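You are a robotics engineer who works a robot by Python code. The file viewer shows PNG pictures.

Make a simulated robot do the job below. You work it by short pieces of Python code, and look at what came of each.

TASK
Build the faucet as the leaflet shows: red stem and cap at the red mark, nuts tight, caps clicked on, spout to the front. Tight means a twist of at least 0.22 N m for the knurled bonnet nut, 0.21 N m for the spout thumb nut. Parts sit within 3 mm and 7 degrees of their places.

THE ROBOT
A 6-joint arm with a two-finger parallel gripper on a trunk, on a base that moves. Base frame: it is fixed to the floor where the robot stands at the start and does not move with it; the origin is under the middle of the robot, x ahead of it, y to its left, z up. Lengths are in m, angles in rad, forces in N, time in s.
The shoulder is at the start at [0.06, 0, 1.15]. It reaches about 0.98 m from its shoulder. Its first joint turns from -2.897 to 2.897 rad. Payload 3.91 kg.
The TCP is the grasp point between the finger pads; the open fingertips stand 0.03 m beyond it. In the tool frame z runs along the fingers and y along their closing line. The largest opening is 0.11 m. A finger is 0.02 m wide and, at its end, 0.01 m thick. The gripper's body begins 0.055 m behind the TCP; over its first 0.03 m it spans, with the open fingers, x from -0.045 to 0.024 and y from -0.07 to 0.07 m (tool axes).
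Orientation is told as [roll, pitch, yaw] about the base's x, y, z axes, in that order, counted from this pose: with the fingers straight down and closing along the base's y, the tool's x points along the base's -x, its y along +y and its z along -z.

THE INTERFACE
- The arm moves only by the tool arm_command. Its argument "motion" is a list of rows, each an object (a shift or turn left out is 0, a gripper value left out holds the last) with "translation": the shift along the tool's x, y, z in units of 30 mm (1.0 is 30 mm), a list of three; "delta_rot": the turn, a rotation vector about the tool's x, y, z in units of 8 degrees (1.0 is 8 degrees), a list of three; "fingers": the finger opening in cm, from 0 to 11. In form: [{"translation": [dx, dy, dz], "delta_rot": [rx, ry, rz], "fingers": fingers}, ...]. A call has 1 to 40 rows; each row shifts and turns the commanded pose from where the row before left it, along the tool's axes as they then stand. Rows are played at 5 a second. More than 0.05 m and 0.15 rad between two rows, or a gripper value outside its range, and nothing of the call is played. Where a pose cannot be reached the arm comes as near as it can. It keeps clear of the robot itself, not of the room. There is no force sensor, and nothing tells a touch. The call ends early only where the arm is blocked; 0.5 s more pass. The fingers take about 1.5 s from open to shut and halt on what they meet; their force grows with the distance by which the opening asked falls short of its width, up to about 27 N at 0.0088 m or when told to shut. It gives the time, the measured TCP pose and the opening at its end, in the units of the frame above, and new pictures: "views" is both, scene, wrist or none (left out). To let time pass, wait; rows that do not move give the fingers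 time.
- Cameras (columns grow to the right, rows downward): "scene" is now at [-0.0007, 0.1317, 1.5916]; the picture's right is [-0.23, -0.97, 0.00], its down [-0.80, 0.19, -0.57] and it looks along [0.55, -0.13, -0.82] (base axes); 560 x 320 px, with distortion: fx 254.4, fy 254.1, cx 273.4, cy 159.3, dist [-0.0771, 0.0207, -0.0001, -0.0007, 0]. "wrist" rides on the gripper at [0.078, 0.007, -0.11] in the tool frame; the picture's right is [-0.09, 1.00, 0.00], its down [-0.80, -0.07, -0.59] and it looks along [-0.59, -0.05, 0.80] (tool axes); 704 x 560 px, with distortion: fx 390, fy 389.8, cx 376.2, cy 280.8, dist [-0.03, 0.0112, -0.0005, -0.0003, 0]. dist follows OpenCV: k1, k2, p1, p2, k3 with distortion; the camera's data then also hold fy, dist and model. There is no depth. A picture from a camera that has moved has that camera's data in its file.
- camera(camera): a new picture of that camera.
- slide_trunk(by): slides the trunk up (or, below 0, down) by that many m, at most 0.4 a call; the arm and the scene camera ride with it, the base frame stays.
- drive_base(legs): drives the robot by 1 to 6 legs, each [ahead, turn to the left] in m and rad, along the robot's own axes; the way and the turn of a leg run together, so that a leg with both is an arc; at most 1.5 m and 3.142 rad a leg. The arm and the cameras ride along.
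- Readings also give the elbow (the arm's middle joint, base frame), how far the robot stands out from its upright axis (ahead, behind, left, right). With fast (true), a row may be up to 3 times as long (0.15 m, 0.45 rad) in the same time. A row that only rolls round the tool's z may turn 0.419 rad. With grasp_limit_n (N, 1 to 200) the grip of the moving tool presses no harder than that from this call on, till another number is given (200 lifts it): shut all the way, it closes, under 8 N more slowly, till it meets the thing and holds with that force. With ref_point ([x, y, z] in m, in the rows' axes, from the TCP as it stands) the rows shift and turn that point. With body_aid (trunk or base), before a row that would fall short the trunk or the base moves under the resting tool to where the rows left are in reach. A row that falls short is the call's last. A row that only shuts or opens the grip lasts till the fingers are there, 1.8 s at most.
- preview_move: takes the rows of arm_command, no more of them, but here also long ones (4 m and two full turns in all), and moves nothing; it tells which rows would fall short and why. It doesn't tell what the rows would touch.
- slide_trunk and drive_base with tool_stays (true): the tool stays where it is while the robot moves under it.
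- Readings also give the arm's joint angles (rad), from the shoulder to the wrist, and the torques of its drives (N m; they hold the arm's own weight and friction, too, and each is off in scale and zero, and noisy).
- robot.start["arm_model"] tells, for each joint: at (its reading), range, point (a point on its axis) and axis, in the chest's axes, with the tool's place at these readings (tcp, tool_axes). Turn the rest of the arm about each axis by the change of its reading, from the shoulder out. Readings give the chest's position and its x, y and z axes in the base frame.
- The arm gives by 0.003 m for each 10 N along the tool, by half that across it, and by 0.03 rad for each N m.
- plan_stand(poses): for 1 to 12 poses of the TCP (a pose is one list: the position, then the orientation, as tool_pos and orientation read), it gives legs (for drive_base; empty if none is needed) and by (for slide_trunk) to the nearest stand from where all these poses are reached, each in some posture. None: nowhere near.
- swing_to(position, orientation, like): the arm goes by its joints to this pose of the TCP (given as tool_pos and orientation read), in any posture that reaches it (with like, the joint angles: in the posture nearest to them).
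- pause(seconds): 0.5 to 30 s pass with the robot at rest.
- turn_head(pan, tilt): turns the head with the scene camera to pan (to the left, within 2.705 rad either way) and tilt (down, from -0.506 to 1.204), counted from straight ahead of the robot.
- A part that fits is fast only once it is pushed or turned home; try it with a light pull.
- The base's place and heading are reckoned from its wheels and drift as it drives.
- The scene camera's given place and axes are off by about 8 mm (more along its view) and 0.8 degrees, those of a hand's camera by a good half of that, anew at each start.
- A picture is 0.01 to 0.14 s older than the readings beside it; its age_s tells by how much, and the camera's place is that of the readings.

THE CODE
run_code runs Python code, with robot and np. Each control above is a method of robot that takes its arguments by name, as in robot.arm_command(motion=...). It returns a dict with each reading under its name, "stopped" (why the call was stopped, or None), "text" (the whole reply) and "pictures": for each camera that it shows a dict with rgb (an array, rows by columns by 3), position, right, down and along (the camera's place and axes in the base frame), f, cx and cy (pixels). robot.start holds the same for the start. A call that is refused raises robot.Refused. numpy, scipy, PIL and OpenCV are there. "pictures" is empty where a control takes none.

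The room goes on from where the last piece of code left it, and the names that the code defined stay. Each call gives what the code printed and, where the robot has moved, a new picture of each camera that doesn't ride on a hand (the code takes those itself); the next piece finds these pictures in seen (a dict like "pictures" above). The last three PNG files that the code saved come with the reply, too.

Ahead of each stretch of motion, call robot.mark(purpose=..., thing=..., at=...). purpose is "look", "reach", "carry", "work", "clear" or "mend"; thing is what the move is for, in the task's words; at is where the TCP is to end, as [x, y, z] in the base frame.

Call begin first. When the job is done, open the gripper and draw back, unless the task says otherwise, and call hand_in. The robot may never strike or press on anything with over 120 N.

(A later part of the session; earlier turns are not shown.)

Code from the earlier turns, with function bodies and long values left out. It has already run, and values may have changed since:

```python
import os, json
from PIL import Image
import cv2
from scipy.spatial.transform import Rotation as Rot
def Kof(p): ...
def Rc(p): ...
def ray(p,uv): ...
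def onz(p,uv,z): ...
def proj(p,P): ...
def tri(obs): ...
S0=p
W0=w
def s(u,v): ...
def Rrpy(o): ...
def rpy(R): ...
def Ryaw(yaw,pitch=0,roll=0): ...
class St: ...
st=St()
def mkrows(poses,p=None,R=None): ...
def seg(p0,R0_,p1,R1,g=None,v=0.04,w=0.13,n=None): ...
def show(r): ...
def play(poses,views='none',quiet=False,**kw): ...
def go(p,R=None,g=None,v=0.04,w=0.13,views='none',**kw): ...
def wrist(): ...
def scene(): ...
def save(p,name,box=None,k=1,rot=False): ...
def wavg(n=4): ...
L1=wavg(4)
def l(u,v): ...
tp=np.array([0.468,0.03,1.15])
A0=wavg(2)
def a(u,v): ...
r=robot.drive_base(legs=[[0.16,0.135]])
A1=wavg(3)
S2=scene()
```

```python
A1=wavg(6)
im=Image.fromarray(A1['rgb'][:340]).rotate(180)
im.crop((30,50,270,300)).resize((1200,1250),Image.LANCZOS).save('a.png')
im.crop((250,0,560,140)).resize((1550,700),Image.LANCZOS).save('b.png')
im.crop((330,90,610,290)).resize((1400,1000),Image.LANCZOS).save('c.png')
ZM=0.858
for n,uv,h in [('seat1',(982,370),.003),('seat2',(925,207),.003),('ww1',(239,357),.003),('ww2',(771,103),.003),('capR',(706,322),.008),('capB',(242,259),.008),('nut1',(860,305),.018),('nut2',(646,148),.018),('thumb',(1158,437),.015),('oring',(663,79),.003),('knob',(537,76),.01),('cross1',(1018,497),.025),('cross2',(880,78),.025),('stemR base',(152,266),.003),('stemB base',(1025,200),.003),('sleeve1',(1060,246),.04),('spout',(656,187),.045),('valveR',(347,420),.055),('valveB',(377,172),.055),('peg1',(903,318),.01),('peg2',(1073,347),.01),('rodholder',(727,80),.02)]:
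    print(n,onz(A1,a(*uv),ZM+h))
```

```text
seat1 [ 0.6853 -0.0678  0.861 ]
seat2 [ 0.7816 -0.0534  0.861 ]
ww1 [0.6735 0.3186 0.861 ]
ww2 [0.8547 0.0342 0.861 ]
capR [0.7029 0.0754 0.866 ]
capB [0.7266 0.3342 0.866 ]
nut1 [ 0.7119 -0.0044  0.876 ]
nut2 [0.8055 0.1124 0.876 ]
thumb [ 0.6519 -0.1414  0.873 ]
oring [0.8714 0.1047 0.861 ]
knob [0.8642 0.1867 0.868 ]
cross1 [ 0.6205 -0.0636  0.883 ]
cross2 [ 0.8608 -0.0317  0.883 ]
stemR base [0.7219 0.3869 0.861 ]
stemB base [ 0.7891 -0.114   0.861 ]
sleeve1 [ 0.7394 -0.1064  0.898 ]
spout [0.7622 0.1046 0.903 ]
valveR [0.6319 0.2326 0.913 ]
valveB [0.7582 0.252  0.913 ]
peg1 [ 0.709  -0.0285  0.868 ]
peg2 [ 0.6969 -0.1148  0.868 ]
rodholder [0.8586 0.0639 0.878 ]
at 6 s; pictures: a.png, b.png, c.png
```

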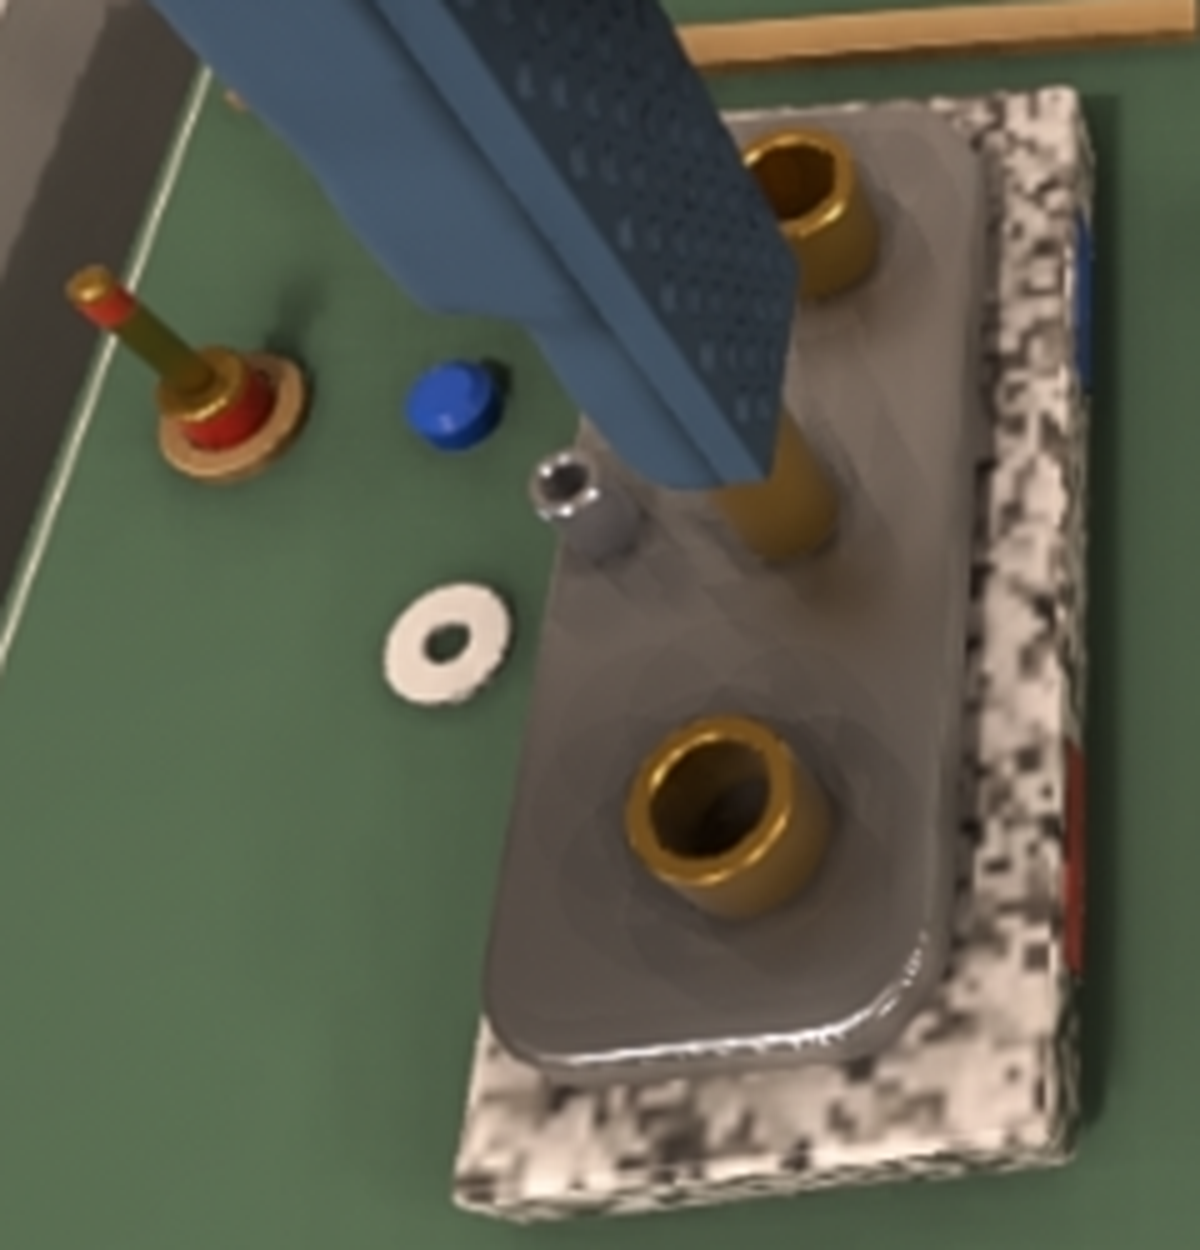

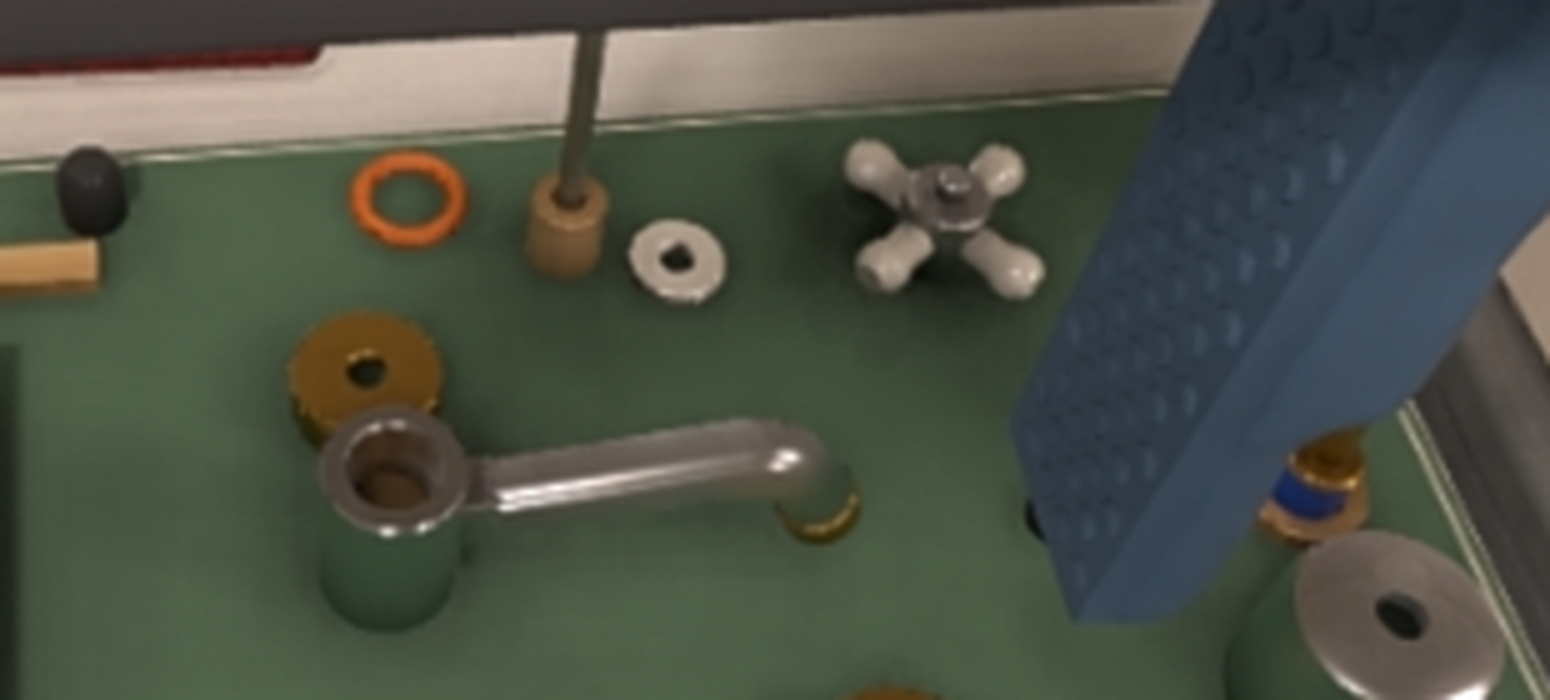

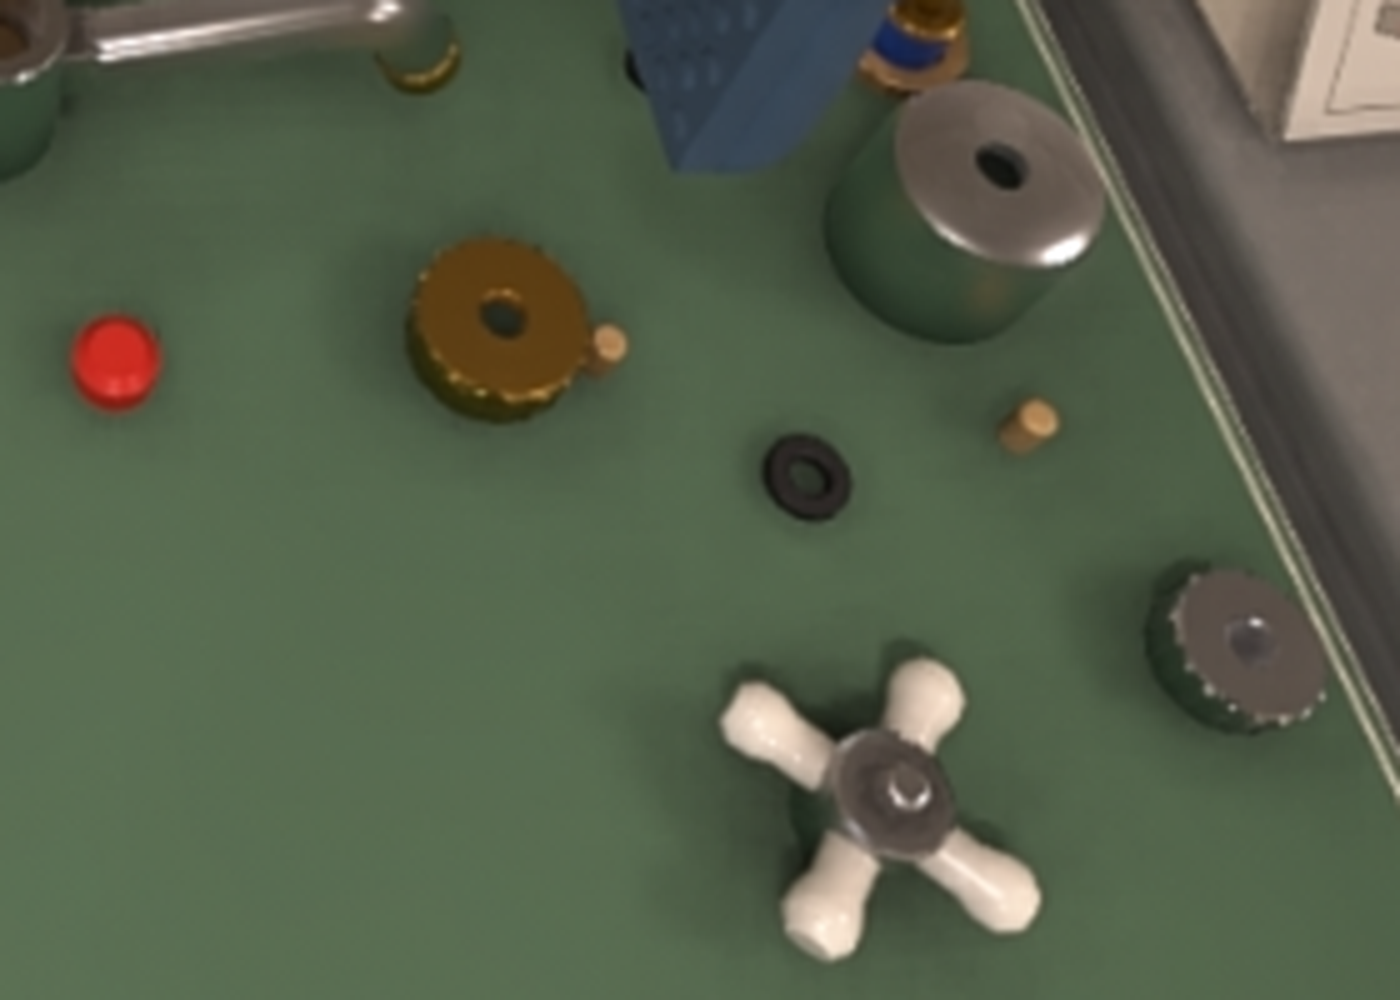

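```python
V={'A1':A1}
YAW=8.0
RD=Ryaw(YAW)
def snap(name,n=3):
    w=wavg(n); w['width']=st.last['gripper_width']; w['cmd']=(st.p.copy(),st.R.copy()); V[name]=w; return w
A1['width']=0.1102; A1['cmd']=(st.p.copy(),st.R.copy())
def view(w,name='a.png'): save(w,name,k=2,rot=True,box=(0,0,704,340))
robot.mark(purpose='reach',thing='black seat washer',at=[0.685,-0.068,0.889])
r=go([0.680,-0.03,1.04],RD,g=6.0,v=0.035)
snap('B1'); view(V['B1'],'a.png')
r=go([0.685,-0.068,0.95],RD,g=3.2,v=0.03)
snap('B2'); view(V['B2'],'b.png')
```

```text
t 7.8 pos [0.6799, -0.0293, 1.0408] rpy [0.17 0.17 7.79] w 0.0597 stop None err mm [-0.1  0.7  0.8]
t 9.0 pos [0.6839, -0.0657, 0.9492] rpy [0.23 0.17 7.79] w 0.032 stop None err mm [-1.1  2.3 -0.8]
at 9 s; pictures: scene, a.png, b.png
```

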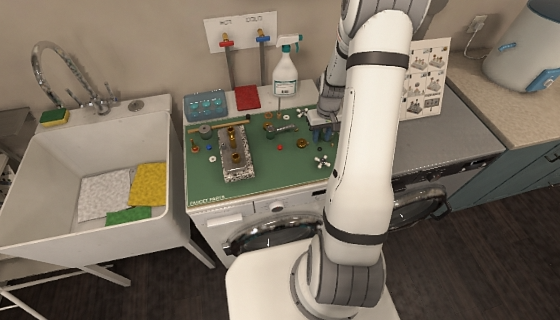

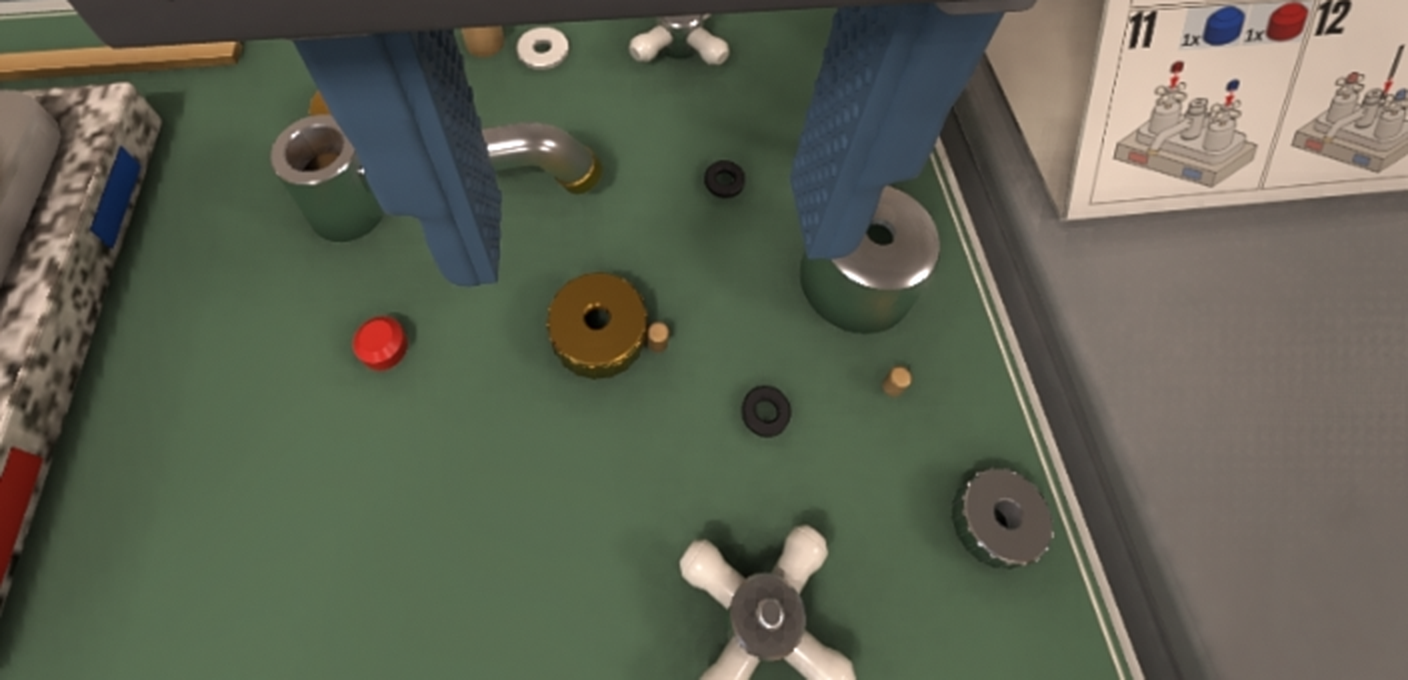

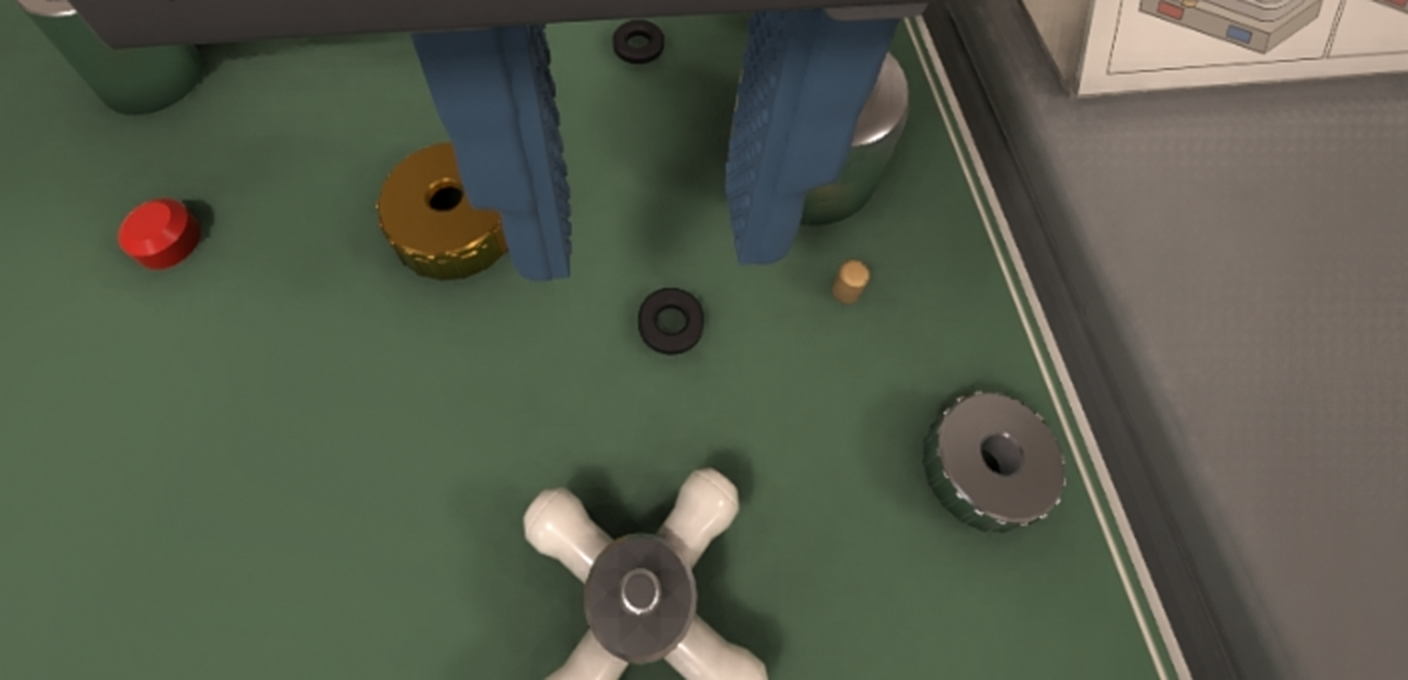

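```python
r=robot.camera(camera='wrist'); print(r['text']); print(r.keys())
for n in V:
    w=V[n]; Rt=w['R']; print(n,'cam in tool',Rt.T@(w['position']-w['tcp']), Rot.from_matrix(Rt.T@Rc(w)).as_rotvec(), w['position'])
print(open('pics/'+sorted([f for f in os.listdir('pics') if 'wrist.json' in f])[-1]).read())
def crop(w,c,h=30,k=10):
    u,v=int(round(c[0])),int(round(c[1]))
    return Image.fromarray(w['rgb']).crop((u-h,v-h,u+h,v+h)).resize((2*h*k,2*h*k),Image.BICUBIC)
ims=[]
for n,cs in [('A1',[(240,215),(520,215)]),('B1',[(298,225),(462,215)]),('B2',[(330,225),(422,215)])]:
    ims.append([crop(V[n],c,35,7) for c in cs])
M=Image.new('RGB',(1470,980))
for i,pair in enumerate(ims):
    for j,im in enumerate(pair): M.paste(im,(490*i,490*j))
M.save('a.png')
```

```text
taken
dict_keys(['stopped', 'text', 'taken', 'pictures'])
A1 cam in tool [ 0.0774  0.0075 -0.1093] [-0.4814 -0.5284  1.5985] [0.5442 0.0961 1.2604]
B1 cam in tool [ 0.0776  0.006  -0.1086] [-0.4804 -0.5249  1.597 ] [ 0.6026 -0.0342  1.1496]
B2 cam in tool [ 0.0774  0.0076 -0.1108] [-0.4805 -0.5249  1.5956] [ 0.6066 -0.0691  1.0603]
{"position": [0.6066, -0.0691, 1.0603], "right": [-0.0494, 0.9987, 0.0032], "down": [0.8061, 0.038, 0.5906], "along": [0.5897, 0.0317, -0.807], "f": 390.0, "cx": 376.2, "cy": 280.8, "fy": 389.8, "dist": [-0.03, 0.0112, -0.0005, -0.0003, 0], "model": "radial", "age_s": 0.022}
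at 9 s; pictures: a.png
```

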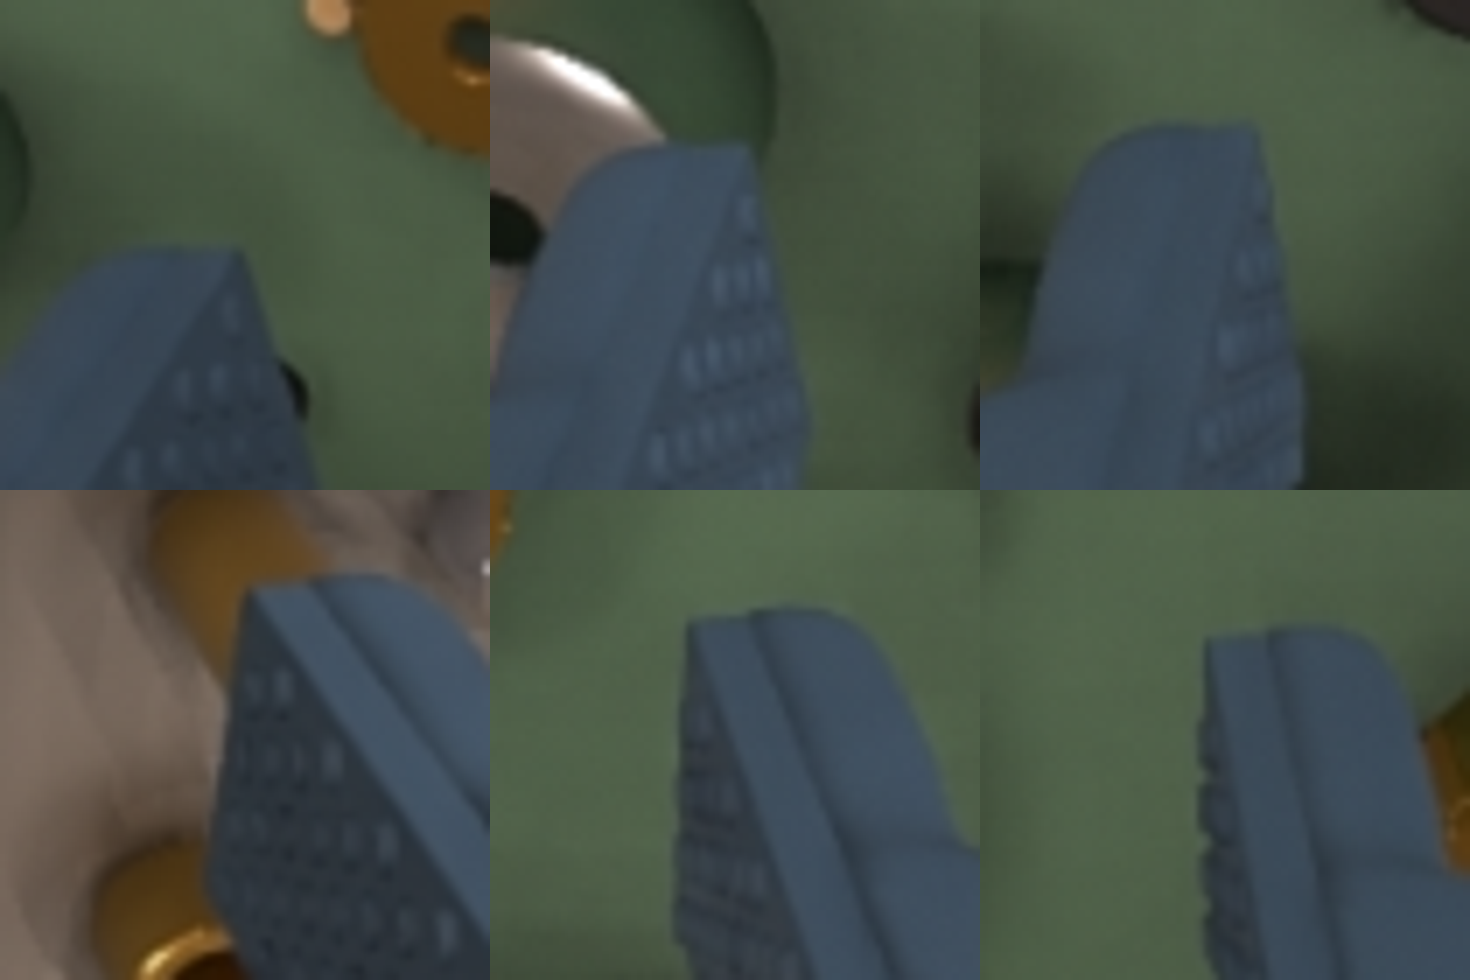

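```python
from scipy.optimize import least_squares
from scipy.ndimage import map_coordinates, gaussian_filter
KW=Kof(V['A1']); DW=np.array(V['A1']['dist'])
def pj(C,Rm,P):
    Q=(np.atleast_2d(P)-C)@Rm; x=Q[:,0]/Q[:,2]; y=Q[:,1]/Q[:,2]; r2=x*x+y*y
    k=1+DW[0]*r2+DW[1]*r2*r2
    xd=x*k+2*DW[2]*x*y+DW[3]*(r2+2*x*x); yd=y*k+DW[2]*(r2+2*y*y)+2*DW[3]*x*y
    return np.c_[KW[0,0]*xd+KW[0,2],KW[1,1]*yd+KW[1,2]]
def und(uv):
    n=cv2.undistortPoints(np.array(uv,float).reshape(-1,1,2),KW,DW)[:,0]
    return np.c_[n,np.ones(len(n))]
# nominal mount from the reported poses
offs=[(w['R'].T@(w['position']-w['tcp']),Rot.from_matrix(w['R'].T@Rc(w))) for w in [A0,L1,A1,V['B1'],V['B2']]]
offs.append((Rrpy(robot.start['orientation']).T@(W0['position']-np.array(robot.start['tool_pos'])),Rot.from_matrix(Rrpy(robot.start['orientation']).T@Rc(W0))))
for o in offs: print(o[0],o[1].as_rotvec())
T_NOM=np.mean([o[0] for o in offs],0); R_NOM=Rot.concatenate([o[1] for o in offs]).mean().as_matrix()
print(T_NOM,R_NOM.T)
# finger tip corners (near corner, inner face) read off the enlarged crops
def cpx(c,i,j,u,v,h=35,k=7): return (c[0]-h+(u-490*i+.5)/k-.5, c[1]-h+(v-490*j+.5)/k-.5)
FO=[(0.1102,-1,cpx((240,215),0,0,242,249)),(0.1102,1,cpx((520,215),0,1,248,590)),
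    (0.0597,-1,cpx((298,225),1,0,750,146)),(0.0597,1,cpx((462,215),1,1,688,622)),
    (0.032,-1,cpx((330,225),2,0,1256,124)),(0.032,1,cpx((422,215),2,1,1205,638))]
def fr(x):
    Rm=R_NOM@Rot.from_rotvec(x[3:6]).as_matrix(); C=T_NOM+x[:3]
    return np.r_[np.concatenate([pj(C,Rm,[0.01,sg*(wd/2+x[6]),0.03])[0]-uv for wd,sg,uv in FO])/0.3,x[:3]/0.004,x[3:6]/0.008,x[6]/0.001]
so=least_squares(fr,np.zeros(7)); print(so.x,so.fun.round(2))
FO2=[(0.1102,1,cpx((520,215),0,1,207,885)),(0.0597,-1,cpx((298,225),1,0,811,415))]
Rm=R_NOM@Rot.from_rotvec(so.x[3:6]).as_matrix(); C=T_NOM+so.x[:3]
for wd,sg,uv in FO2:
    d=Rm@und([uv])[0]; print('far corner on z=.03', C+d*(0.03-C[2])/d[2], 'on y', C+d*(sg*(wd/2+so.x[6])-C[1])/d[1])
```

```text
[ 0.0772  0.0066 -0.1121] [-0.4808 -0.5268  1.5957]
[ 0.076   0.0062 -0.1094] [-0.4822 -0.5277  1.5955]
[ 0.0774  0.0075 -0.1093] [-0.4814 -0.5284  1.5985]
[ 0.0776  0.006  -0.1086] [-0.4804 -0.5249  1.597 ]
[ 0.0774  0.0076 -0.1108] [-0.4805 -0.5249  1.5956]
[ 0.0773  0.0056 -0.1114] [-0.4819 -0.5267  1.5973]
[ 0.0771  0.0066 -0.1103] [[-0.0878  0.9961  0.0007]
 [-0.8011 -0.0702 -0.5944]
 [-0.5921 -0.0527  0.8042]]
[-0.0001  0.0011 -0.0015 -0.0015 -0.0097 -0.006   0.0009] [-0.97 -0.31 -0.25 -0.91  0.7  -0.71 -1.01 -0.09  0.29  0.88  1.24  1.14
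 -0.02  0.27 -0.38 -0.18 -1.21 -0.75  0.88]
far corner on z=.03 [-0.009  0.056  0.03 ] on y [-0.009  0.056  0.03 ]
far corner on z=.03 [-0.0082 -0.0308  0.03  ] on y [-0.0081 -0.0307  0.0297]
at 9 s; pictures: none, as the robot has not moved
```

```python
MOUNT=np.array([-0.0005,0.0011,-0.0015,-0.0015,-0.007,-0.005])
def mount(m=None):
    m=MOUNT if m is None else m
    return T_NOM+m[:3], R_NOM@Rot.from_rotvec(m[3:6]).as_matrix()
def toolpose(w):
    # tool pose implied by the reported camera pose
    Rt=Rc(w)@R_NOM.T; return w['position']-Rt@T_NOM, Rt
def campose(w,m=None,d=None):
    p,Rt=w.setdefault('tp',toolpose(w)); d=w.get('d',np.zeros(6)) if d is None else d
    Rt=Rot.from_rotvec(d[3:]).as_matrix()@Rt; p=p+d[:3]
    T,Rm=mount(m); return p+Rt@T, Rt@Rm
def tcp_of(w):
    p,Rt=w.setdefault('tp',toolpose(w)); d=w.get('d',np.zeros(6)); return p+d[:3],Rot.from_rotvec(d[3:]).as_matrix()@Rt
def wz(w,uv,z):
    C,Rm=campose(w); d=Rm@und([uv])[0]; return C+d*(z-C[2])/d[2]
def wp(w,P): return pj(*campose(w),P)
def wtri(obs):
    A=np.zeros((3,3));b=np.zeros(3);rs=[]
    for w,uv in obs:
        C,Rm=campose(w); d=Rm@und([uv])[0]; d/=np.linalg.norm(d); rs.append((C,d)); M=np.eye(3)-np.outer(d,d);A+=M;b+=M@C
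    X=np.linalg.solve(A,b); return X,[round(float(np.linalg.norm(np.cross(X-o,d)))*1e3,2) for o,d in rs]
def ortho(w,c,z,half=0.025,ppm=14,grid=0.005,circ=(),yaw=0,gain=1.0):
    # top view of plane z about c: up = +x, left = +y (turned by yaw)
    n=int(2*half*1000*ppm); t=(np.arange(n)+.5-n/2)/ppm/1000
    cy,sy=np.cos(np.radians(yaw)),np.sin(np.radians(yaw))
    a_,b_=np.meshgrid(-t,-t,indexing='ij')
    P=np.c_[(c[0]+cy*a_-sy*b_).ravel(),(c[1]+sy*a_+cy*b_).ravel(),np.full(n*n,z)]
    uv=wp(w,P).astype(np.float32).reshape(n,n,2)
    im=cv2.remap(w['rgb'],uv[...,0],uv[...,1],cv2.INTER_CUBIC)
    if gain!=1: im=(255*(im/255.)**(1/gain)).astype(np.uint8)
    im=np.ascontiguousarray(im)
    if grid:
        k=int(half/grid)
        for i in range(-k,k+1):
            for j in range(-k,k+1):
                cv2.circle(im,(int(n/2-j*grid*1000*ppm),int(n/2-i*grid*1000*ppm)),3 if i==j==0 else 1,(0,255,255),-1)
    for x,y,r in circ:
        dx,dy=x-c[0],y-c[1]; a1,b1=cy*dx+sy*dy,-sy*dx+cy*dy
        for an in np.arange(0,360,10): cv2.circle(im,(int(n/2-(b1+r*np.sin(np.radians(an)))*1000*ppm),int(n/2-(a1+r*np.cos(np.radians(an)))*1000*ppm)),1,(255,0,255),-1)
    return im
def tile(ims,name='a.png',cols=3):
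    ims=[np.array(i) for i in ims]; h=max(i.shape[0] for i in ims); w_=max(i.shape[1] for i in ims); rows=-(-len(ims)//cols)
    M=np.zeros((rows*h,min(cols,len(ims))*w_,3),np.uint8)
    for k,i in enumerate(ims): M[k//cols*h:k//cols*h+i.shape[0],k%cols*w_:k%cols*w_+i.shape[1]]=i
    Image.fromarray(M).save(name)
def grad(w):
    if 'sm' not in w: w['sm']=[gaussian_filter(np.sqrt(w['rgb'][...,c].astype(float))*16,0.6) for c in range(3)]
    return w['sm']
def ringpts(c,r,z,ang): return np.c_[c[0]+r*np.cos(ang),c[1]+r*np.sin(ang),np.full(len(ang),z)]
def edges(w,c,r,z,arc=(0,360),rng=2.5,n=60,minq=4,pol=0):
    # arc in degrees, 0 = side toward the camera
    C,Rm=campose(w); a0=np.arctan2(C[1]-c[1],C[0]-c[0])
    ang=a0+np.radians(np.arange(arc[0],arc[1],360/n))
    u=pj(C,Rm,ringpts(c,r,z,ang)); t=pj(C,Rm,ringpts(c,r,z,ang+.01))-u; t/=np.linalg.norm(t,axis=1)[:,None]
    nr=np.c_[t[:,1],-t[:,0]]; o=pj(C,Rm,ringpts(c,r*1.05,z,ang))-u; nr*=np.sign((nr*o).sum(1))[:,None]
    ss=np.arange(-rng-.5,rng+.51,.25); Q=u[:,None]+ss[None,:,None]*nr[:,None]
    I=np.stack([map_coordinates(ch,[Q[...,1],Q[...,0]],order=3,mode='nearest',prefilter=False) for ch in grad(w)],-1)
    D=I[:,4:]-I[:,:-4]; G=np.linalg.norm(D,axis=-1); s2=ss[2:-2]
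    if pol: G=G*(np.sign(D.sum(-1))==pol)
    out=[]
    for i in range(len(ang)):
        k=G[i].argmax()
        if 0<k<len(s2)-1 and G[i,k]>minq and 2<u[i,0]<701 and 2<u[i,1]<330:
            dd=.5*(G[i,k-1]-G[i,k+1])/(G[i,k-1]-2*G[i,k]+G[i,k+1])
            out.append(u[i]+(s2[k]+.25*dd)*nr[i])
    return np.array(out).reshape(-1,2)
def ringres(C,Rm,rays,c,r,z):
    d=rays@Rm.T; t=(z-C[2])/d[:,2]; X=C[:2]+d[:,:2]*t[:,None]
    return (np.linalg.norm(X-np.array(c[:2]),axis=1)-r)/np.abs(t)*390
def overlay(w,rings,pts=None,k=10,pad=12,gain=1.3):
    U=[wp(w,ringpts(c,r,z,np.radians(np.arange(0,360,7.5)))) for c,r,z in rings]; A=np.vstack(U)
    lo=np.floor(A.min(0)-pad).astype(int); hi=np.ceil(A.max(0)+pad).astype(int)
    if k is None: k=max(1,int(480/max(hi-lo)))
    im=np.array(Image.fromarray(w['rgb']).crop((*lo,*hi)).resize(tuple((hi-lo)*k),Image.BICUBIC)); im=(255*(im/255.)**(1/gain)).astype(np.uint8)
    for q in A: cv2.circle(im,tuple(((q-lo+.5)*k).astype(int).tolist()),1,(0,255,255),-1)
    if pts is not None:
        for q in pts: cv2.circle(im,tuple(((q-lo+.5)*k).astype(int).tolist()),1,(255,0,255),-1)
    return np.ascontiguousarray(im[::-1,::-1])
B1,B2=V['B1'],V['B2']
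MP={'seat1':[('A1',a(982,370)),('B1',a(766,411)),('B2',a(671,320))],
    'seat2':[('B1',a(724,179)),('B2',a(638,41))],
    'peg2':[('A1',a(1074,347)),('B1',a(899,378)),('B2',a(853,274))],
    'nut1':[('A1',a(861,305)),('B1',a(597,316)),('B2',a(445,195))],
    'thumb':[('A1',a(1160,436)),('B1',a(1008,513)),('B2',a(1002,453))],
    'cross1':[('A1',a(1022,496)),('B1',a(769,613)),('B2',a(639,591))],
    'capR':[('A1',a(706,321)),('B1',a(377,339)),('B2',a(154,226))]}
for n,o in MP.items(): print(n,wtri([(V[v],uv) for v,uv in o]))
tile([ortho(V[v],(0.685,-0.068),0.861,0.016,15) for v in ('A1','B1','B2')])
```

```text
seat1 (array([ 0.6853, -0.0701,  0.865 ]), [0.9, 1.2, 0.48])
seat2 (array([ 0.7768, -0.0556,  0.8719]), [0.25, 0.25])
peg2 (array([ 0.6969, -0.1172,  0.8729]), [0.72, 1.15, 0.44])
nut1 (array([ 0.7123, -0.0075,  0.8784]), [0.85, 1.21, 0.67])
thumb (array([ 0.6536, -0.1467,  0.874 ]), [0.69, 0.81, 0.24])
cross1 (array([ 0.6209, -0.0657,  0.8908]), [0.3, 0.74, 0.46])
capR (array([0.7018, 0.073 , 0.8721]), [1.1, 1.17, 0.55])
at 9 s; pictures: a.png
```

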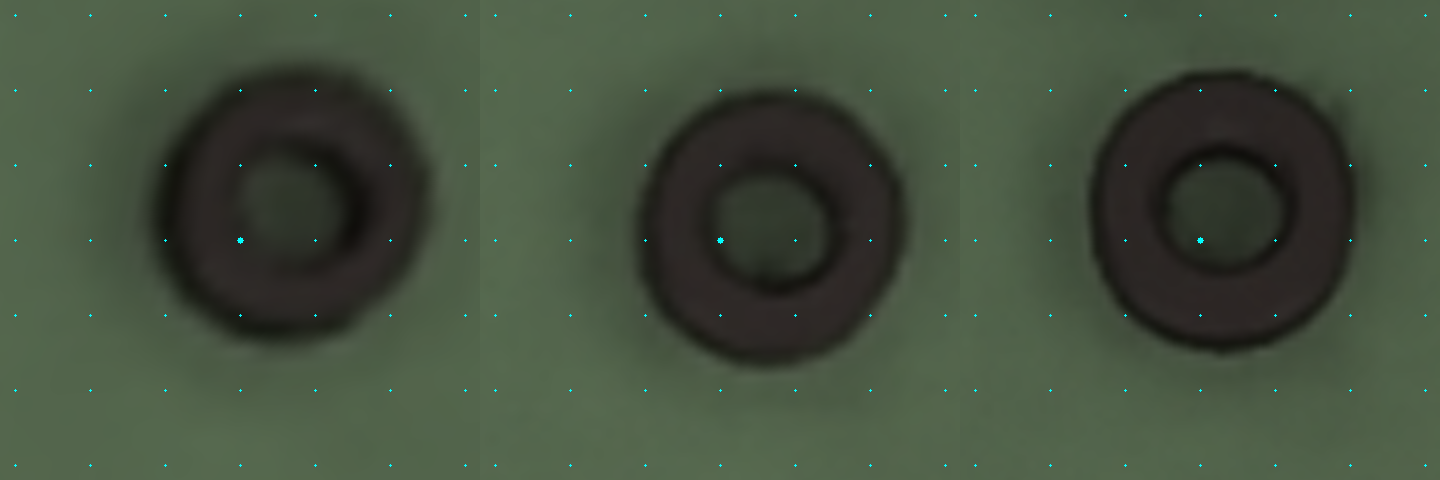

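```python
# parameters by name; rings refer to them
PAR={'zm':0.861}; PRI={}
RINGS=[]   # dict(obj,r,z(list of names summed),arc,views,pol)
OBS={}     # (ring index, view) -> rays
PTS={}     # name -> list of (view,uv,sigma)
def obj(n,x,y): PAR[n+'.x']=x; PAR[n+'.y']=y
def par(n,v,s=None):
    PAR[n]=v
    if s: PRI[n]=(v,s)
def ring(o,r,z,arc,views,pol=0,sig=0.25): RINGS.append(dict(o=o,r=r,z=z.split('+'),arc=arc,views=list(views),pol=pol,sig=sig))
def rget(g,P=None):
    P=PAR if P is None else P
    return (P[g['o']+'.x'],P[g['o']+'.y']),P[g['r']],sum(P[k] for k in g['z'])
def extract(rng=2.5,only=None,views=None):
    for i,g in enumerate(RINGS):
        if only and g['o'] not in only: continue
        for v in g['views']:
            if views and v not in views: continue
            e=edges(V[v],*rget(g),arc=g['arc'],rng=rng,pol=g['pol'],n=48); OBS[i,v]=(e,und(e) if len(e) else np.zeros((0,3)))
def point(n,obs,sig=0.5):
    X,_=wtri([(V[v],uv) for v,uv in obs]); PTS[n]=[(v,np.array(uv),sig) for v,uv in obs]
    for k,c in zip('XYZ',X): PAR[n+'.'+k]=c
from scipy.sparse import lil_matrix
CMDW=1.0
def solve(free_views=None,fix_mount=False,verbose=True):
    global MOUNT
    vs=sorted({v for (_,v) in OBS}|{o[0] for l in PTS.values() for o in l})
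    names=list(PAR); nv=len(vs)
    x0=np.r_[MOUNT,PAR_F,np.concatenate([V[v].get('d',np.zeros(6)) for v in vs]),[PAR[k] for k in names]]
    i0=6+len(PAR_F); ip=i0+6*nv; idx={k:ip+i for i,k in enumerate(names)}; vi={v:i0+6*i for i,v in enumerate(vs)}
    def blocks(x):
        m=x[:6]; P=dict(zip(names,x[ip:])); cp={v:campose(V[v],m,x[vi[v]:vi[v]+6]) for v in vs}; T,Rm=mount(m)
        M=list(range(6))
        yield np.r_[m[:3]/0.004,m[3:]/0.008,(x[6]-0.0005)/0.001,(x[7]-0.009)/0.0007],list(range(8))
        yield np.concatenate([pj(T,Rm,[x[7],sg*(wd/2+x[6]),0.03])[0]-uv for wd,sg,uv in FO])/0.4,list(range(8))
        yield np.concatenate([pj(T,Rm,[-x[7],sg*(wd/2+x[6]),0.03])[0]-uv for wd,sg,uv in FO2])/1.0,list(range(8))
        for v in vs:
            w=V[v]; d=x[vi[v]:vi[v]+6]; p,Rt=w['tp']; p=p+d[:3]; Rt=Rot.from_rotvec(d[3:]).as_matrix()@Rt
            yield np.r_[d[:3]/0.0008,d[3:]/0.002,(p-w['tcp'])/0.0008,Rot.from_matrix(Rt@w['R'].T).as_rotvec()/0.002],list(range(vi[v],vi[v]+6))
        for (i,v),(e,rays) in OBS.items():
            if len(e)==0: continue
            g=RINGS[i]; r_=ringres(*cp[v],rays,*rget(g,P))/g['sig']
            yield r_/(1+(r_/2)**2)**.25*min(1,(10/len(e))**.5),M+list(range(vi[v],vi[v]+6))+[idx[k] for k in [g['o']+'.x',g['o']+'.y',g['r']]+g['z']]
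        for n,l in PTS.items():
            for v,uv,sg in l:
                r_=(pj(*cp[v],[P[n+'.X'],P[n+'.Y'],P[n+'.Z']])[0]-uv)/sg
                yield r_/(1+(r_/2)**2)**.25,M+list(range(vi[v],vi[v]+6))+[idx[n+'.'+k] for k in 'XYZ']
        for k,(v0,s0) in PRI.items(): yield np.array([(P[k]-v0)/s0]),[idx[k]]
        yield (x[ip:]-x0[ip:])/0.05,None
    bl=list(blocks(x0)); N=sum(len(b[0]) for b in bl); Sp=lil_matrix((N,len(x0)),dtype=int); k=0
    for r_,c in bl:
        if c is None:
            for j in range(len(r_)): Sp[k+j,ip+j]=1
        else: Sp[k:k+len(r_),c]=1
        k+=len(r_)
    from scipy.optimize._numdiff import approx_derivative,group_columns
    Sp=Sp.tocsr(); gr=group_columns(Sp); f=lambda x:np.concatenate([b[0] for b in blocks(x)]); x=x0.copy(); r0=f(x)
    for it in range(12):
        J=approx_derivative(f,x,method='2-point',abs_step=1e-7,f0=r0,sparsity=(Sp,gr)).toarray(); H=J.T@J
        dx=-np.linalg.solve(H,J.T@r0)
        for al in (1,.5,.2):
            r1=f(x+al*dx)
            if r1@r1<r0@r0: break
        else: break
        x=x+al*dx; gain=r0@r0-r1@r1; r0=r1
        if gain<0.02: break
    sd=np.sqrt(np.diag(np.linalg.inv(H)))
    MOUNT=x[:6].copy(); PAR_F[:]=x[6:8]
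    for v in vs: V[v]['d']=x[vi[v]:vi[v]+6].copy()
    for k in names: PAR[k]=x[idx[k]]; SD[k]=sd[idx[k]]
    if verbose: print('chi2',round(r0@r0,1),'n',N,'mount',MOUNT*1e3,'+-',(sd[:6]*1e3).round(2),'F',PAR_F*1e3)
SD={}; PAR_F=np.array([0.0009,0.009])
def pp(*pre): print({k:(round(PAR[k]*1e3,2),round(SD.get(k,0)*1e3,2)) for k in PAR if any(k.startswith(q) for q in pre)})
def vres(vs):
    for v in vs:
        w=V[v]; p,Rt=tcp_of(w); print(v,'fit-cam',(w['d'][:3]*1e3).round(1),(w['d'][3:]*1e3).round(1),'fit-read',((p-w['tcp'])*1e3).round(1),'fit-cmd',((p-w['cmd'][0])*1e3).round(1),(Rot.from_matrix(Rt@w['cmd'][1].T).as_rotvec()*1e3).round(1))
for n,o in MP.items():
    if not n.startswith('seat'): point(n,o,0.5)
point('s1',MP['seat1'],0.4); point('s2',MP['seat2'],0.4)
point('ww2p',[('A1',a(771,103)),('B1',a(542,47))],0.5)
point('peg1',[('A1',a(904,317)),('B1',a(658,332))],0.5)
point('leafc',[('A1',a(1173,237)),('B1',a(1065,219)),('B2',a(1078,96))],0.7)
solve(); vres(['A1','B1','B2']); pp('s1','s2','ww2','peg','leaf')
```

```text
chi2 24.1 n 145 mount [-1.0947  0.5284 -1.6972  0.8967 -6.6204 -5.6352] +- [0.68 0.56 0.61 4.05 3.28 1.68] F [0.88   9.2824]
A1 fit-cam [-0.1 -0.4  0.4] [-0.3  1.1  1.3] fit-read [-0.3  0.3 -0.5] fit-cmd [-0.3  0.3 -0.5] [-0.5 -0.1 -1.1]
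B1 fit-cam [0.5 0.6 1. ] [ 0.1 -1.3 -0.2] fit-read [-0.  -0.  -0.8] fit-cmd [-0.1  0.7 -0. ] [ 3.   3.8 -3.7]
B2 fit-cam [ 0.2 -0.7 -0.2] [ 0.2 -0.7 -0.8] fit-read [-0.3  0.3  0.2] fit-cmd [-1.4  2.6 -0.6] [ 3.8  4.3 -3. ]
{'peg2.X': (np.float64(697.2), np.float64(1.27)), 'peg2.Y': (np.float64(-117.87), np.float64(0.92)), 'peg2.Z': (np.float64(873.22), np.float64(2.66)), 's1.X': (np.float64(685.67), np.float64(0.98)), 's1.Y': (np.float64(-70.83), np.float64(0.59)), 's1.Z': (np.float64(864.87), np.float64(2.0)), 's2.X': (np.float64(782.0), np.float64(1.84)), 's2.Y': (np.float64(-56.17), np.float64(0.7)), 's2.Z': (np.float64(865.9), np.float64(2.4)), 'ww2p.X': (np.float64(852.52), np.float64(2.17)), 'ww2p.Y': (np.float64(31.95), np.float64(0.95)), 'ww2p.Z': (np.float64(866.38), np.float64(2.61)), 'peg1.X': (np.float64(709.09), np.float64(1.21)), 'peg1.Y': (np.float64(-30.95), np.float64(0.67)), 'peg1.Z': (np.float64(874.66), np.float64(2.46)), 'leafc.X': (np.float64(775.93), np.float64(2.64)), 'leafc.Y': (np.float64(-206.16), np.float64(2.41)), 'leafc.Z': (np.float64(854.24), np.float64(3.82))}
at 9 s; pictures: none, as the robot has not moved
```

```python
st.R=Rot.from_rotvec([0.0032,0.0038,-0.0032]).as_matrix()@st.R
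def pp(*pre): print(', '.join('%s %.2f±%.2f'%(k,PAR[k]*1e3,SD.get(k,0)*1e3) for k in PAR if any(k.startswith(q) for q in pre)))
r=go([0.6862,-0.0723,0.910],RD,g=2.8,v=0.02)
B3=snap('B3'); view(B3,'a.png')
print(r['text'])
tile([ortho(V[v],(0.6857,-0.0708),0.865,0.016,15) for v in ('B1','B2','B3')],'b.png')
```

```text
t 10.2 pos [0.6856, -0.0707, 0.9106] rpy [ 0.11 -0.29  8.25] w 0.028 stop None err mm [-0.6  1.6  0.6]
clock: 10.2
tool_pos: [0.6856, -0.0707, 0.9106]
orientation: [0.002, -0.005, 0.144]
gripper_width: 0.028
joint angles: [0.326, 0.686, 0.0, 2.026, 0.009, 0.426, -0.339]
joint torques: [0.44, -19.29, 0.73, -5.06, -0.25, -0.13, 0.12]
elbow: [0.5015, -0.0367, 1.4369]
joints allow a turn about the tool's z of: [3.316, -2.618]
trunk travel left (down, up): [-0.575, 0.035]
robot x, y, heading: [0.1619, 0.008, 0.135]
stands out: [0.562, 0.26, 0.263, 0.263]
chest position: [0.1624, 0.0072, 1.1504]
chest axes: [[0.9902, 0.1397, 0.0001], [-0.1397, 0.9902, -0.0001], [-0.0001, 0.0001, 1.0]]
head pan, tilt: [-0.237, 0.963]
at 10 s; pictures: scene, a.png, b.png
```

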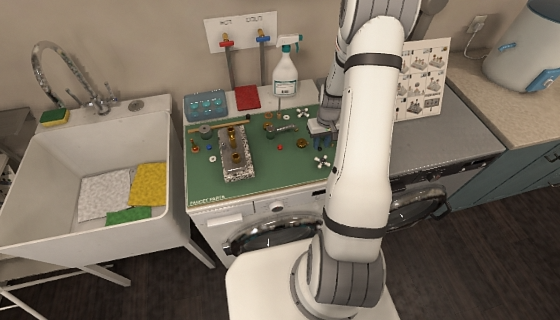

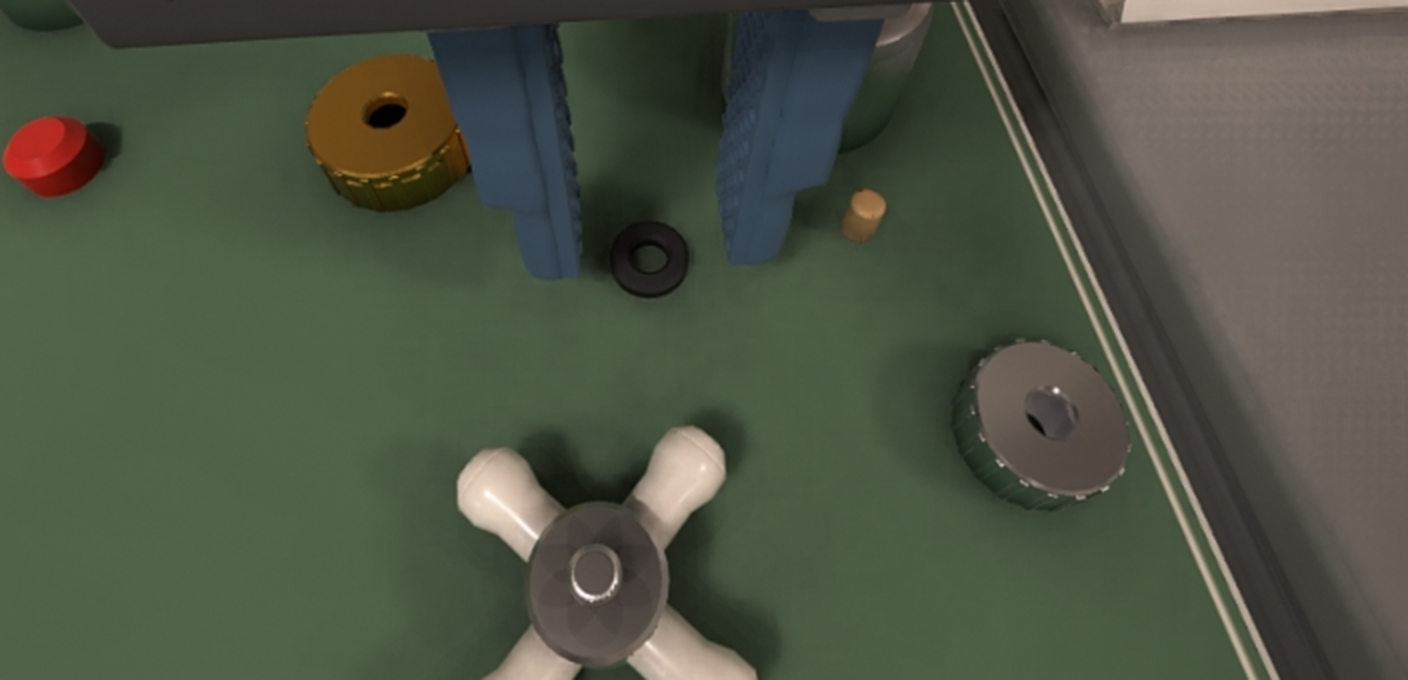

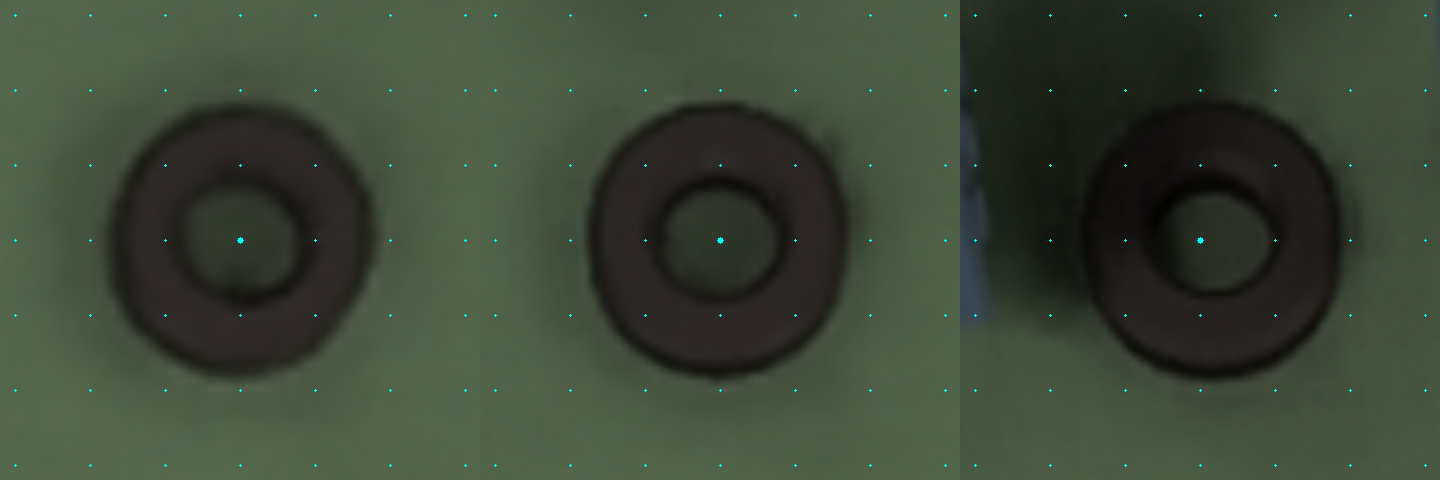

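```python
def addp(n,v,uv,sig=0.5): PTS[n].append((v,np.array(uv),sig))
addp('peg2','B3',a(868,205)); addp('nut1','B3',a(385,110)); addp('thumb','B3',a(1051,412)); addp('cross1','B3',a(596,573)); addp('capR','B3',a(42,141))
del PTS['s1']
for k in 'XYZ': del PAR['s1.'+k]
obj('seat1',0.6857,-0.0708); par('zm',0.863); par('seat.h',0.0035); par('seat.r',0.0084); par('seat.ri',0.0043)
vs=['A1','B1','B2','B3']
ring('seat1','seat.r','zm+seat.h',(100,260),vs,1); ring('seat1','seat.r','zm',(-80,80),vs,1)
ring('seat1','seat.ri','zm+seat.h',(-70,70),vs,-1); ring('seat1','seat.ri','zm',(110,250),vs,-1)
obj('seat2',0.782,-0.0562)
ring('seat2','seat.r','zm+seat.h',(100,260),['B1','B2'],1); ring('seat2','seat.r','zm',(-80,80),['B1','B2'],1)
del PTS['s2']
for k in 'XYZ': del PAR['s2.'+k]
extract(3); solve(); extract(2); solve(); vres(vs); pp('seat','zm','peg','nut','thumb','cross','capR')
def showobj(o,vs,name='a.png',k=None,cols=3):
    ims=[]
    for v in vs:
        gi=[i for i,g in enumerate(RINGS) if g['o']==o and v in g['views']]
        ims.append(overlay(V[v],[rget(RINGS[i]) for i in gi],np.vstack([OBS[i,v][0] for i in gi if (i,v) in OBS]),k=k,pad=6))
    tile(ims,name,cols)
showobj('seat1',vs[1:])
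```

```text
chi2 180.9 n 553 mount [-1.0457  0.8742 -1.6607  0.3555 -8.5801 -6.2572] +- [0.52 0.45 0.58 2.74 2.63 1.56] F [0.8831 9.2825]
chi2 147.1 n 571 mount [-1.0308  0.9477 -1.6516  0.2125 -8.9993 -6.364 ] +- [0.52 0.45 0.58 2.75 2.63 1.56] F [0.8839 9.2828]
A1 fit-cam [ 0.  -0.3  0.3] [-0.1  1.   1.2] fit-read [-0.2  0.4 -0.6] fit-cmd [-0.2  0.4 -0.6] [-0.3 -0.2 -1.1]
B1 fit-cam [0.5 0.7 1. ] [ 0.3 -1.3 -0.1] fit-read [ 0.   0.  -0.8] fit-cmd [-0.1  0.7  0. ] [ 3.2  3.8 -3.6]
B2 fit-cam [ 0.3 -1.  -0. ] [ 0.9 -0.7 -1. ] fit-read [-0.2  0.1  0.4] fit-cmd [-1.3  2.4 -0.4] [ 4.5  4.3 -3.2]
B3 fit-cam [0.2 0.7 0.2] [-1.3 -0.2 -0.6] fit-read [-0.6 -0.5 -0.5] fit-cmd [-1.2  1.1  0.1] [ 1.4 -4.2  5.3]
zm 864.49±1.13, peg2.X 697.13±0.93, peg2.Y -118.15±0.64, peg2.Z 873.98±1.74, nut1.X 712.70±0.73, nut1.Y -8.46±0.48, nut1.Z 878.65±1.16, thumb.X 653.72±0.82, thumb.Y -147.06±1.15, thumb.Z 875.94±2.44, cross1.X 621.72±0.51, cross1.Y -66.85±0.38, cross1.Z 891.01±1.46, capR.X 702.21±0.71, capR.Y 71.90±0.65, capR.Z 872.82±1.11, peg1.X 708.90±1.00, peg1.Y -31.19±0.54, peg1.Z 875.66±2.17, seat1.x 685.64±0.61, seat1.y -71.04±0.40, seat.h 2.33±0.15, seat.r 8.79±0.05, seat.ri 3.66±0.04, seat2.x 782.51±0.95, seat2.y -56.59±0.50
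at 10 s; pictures: a.png
```

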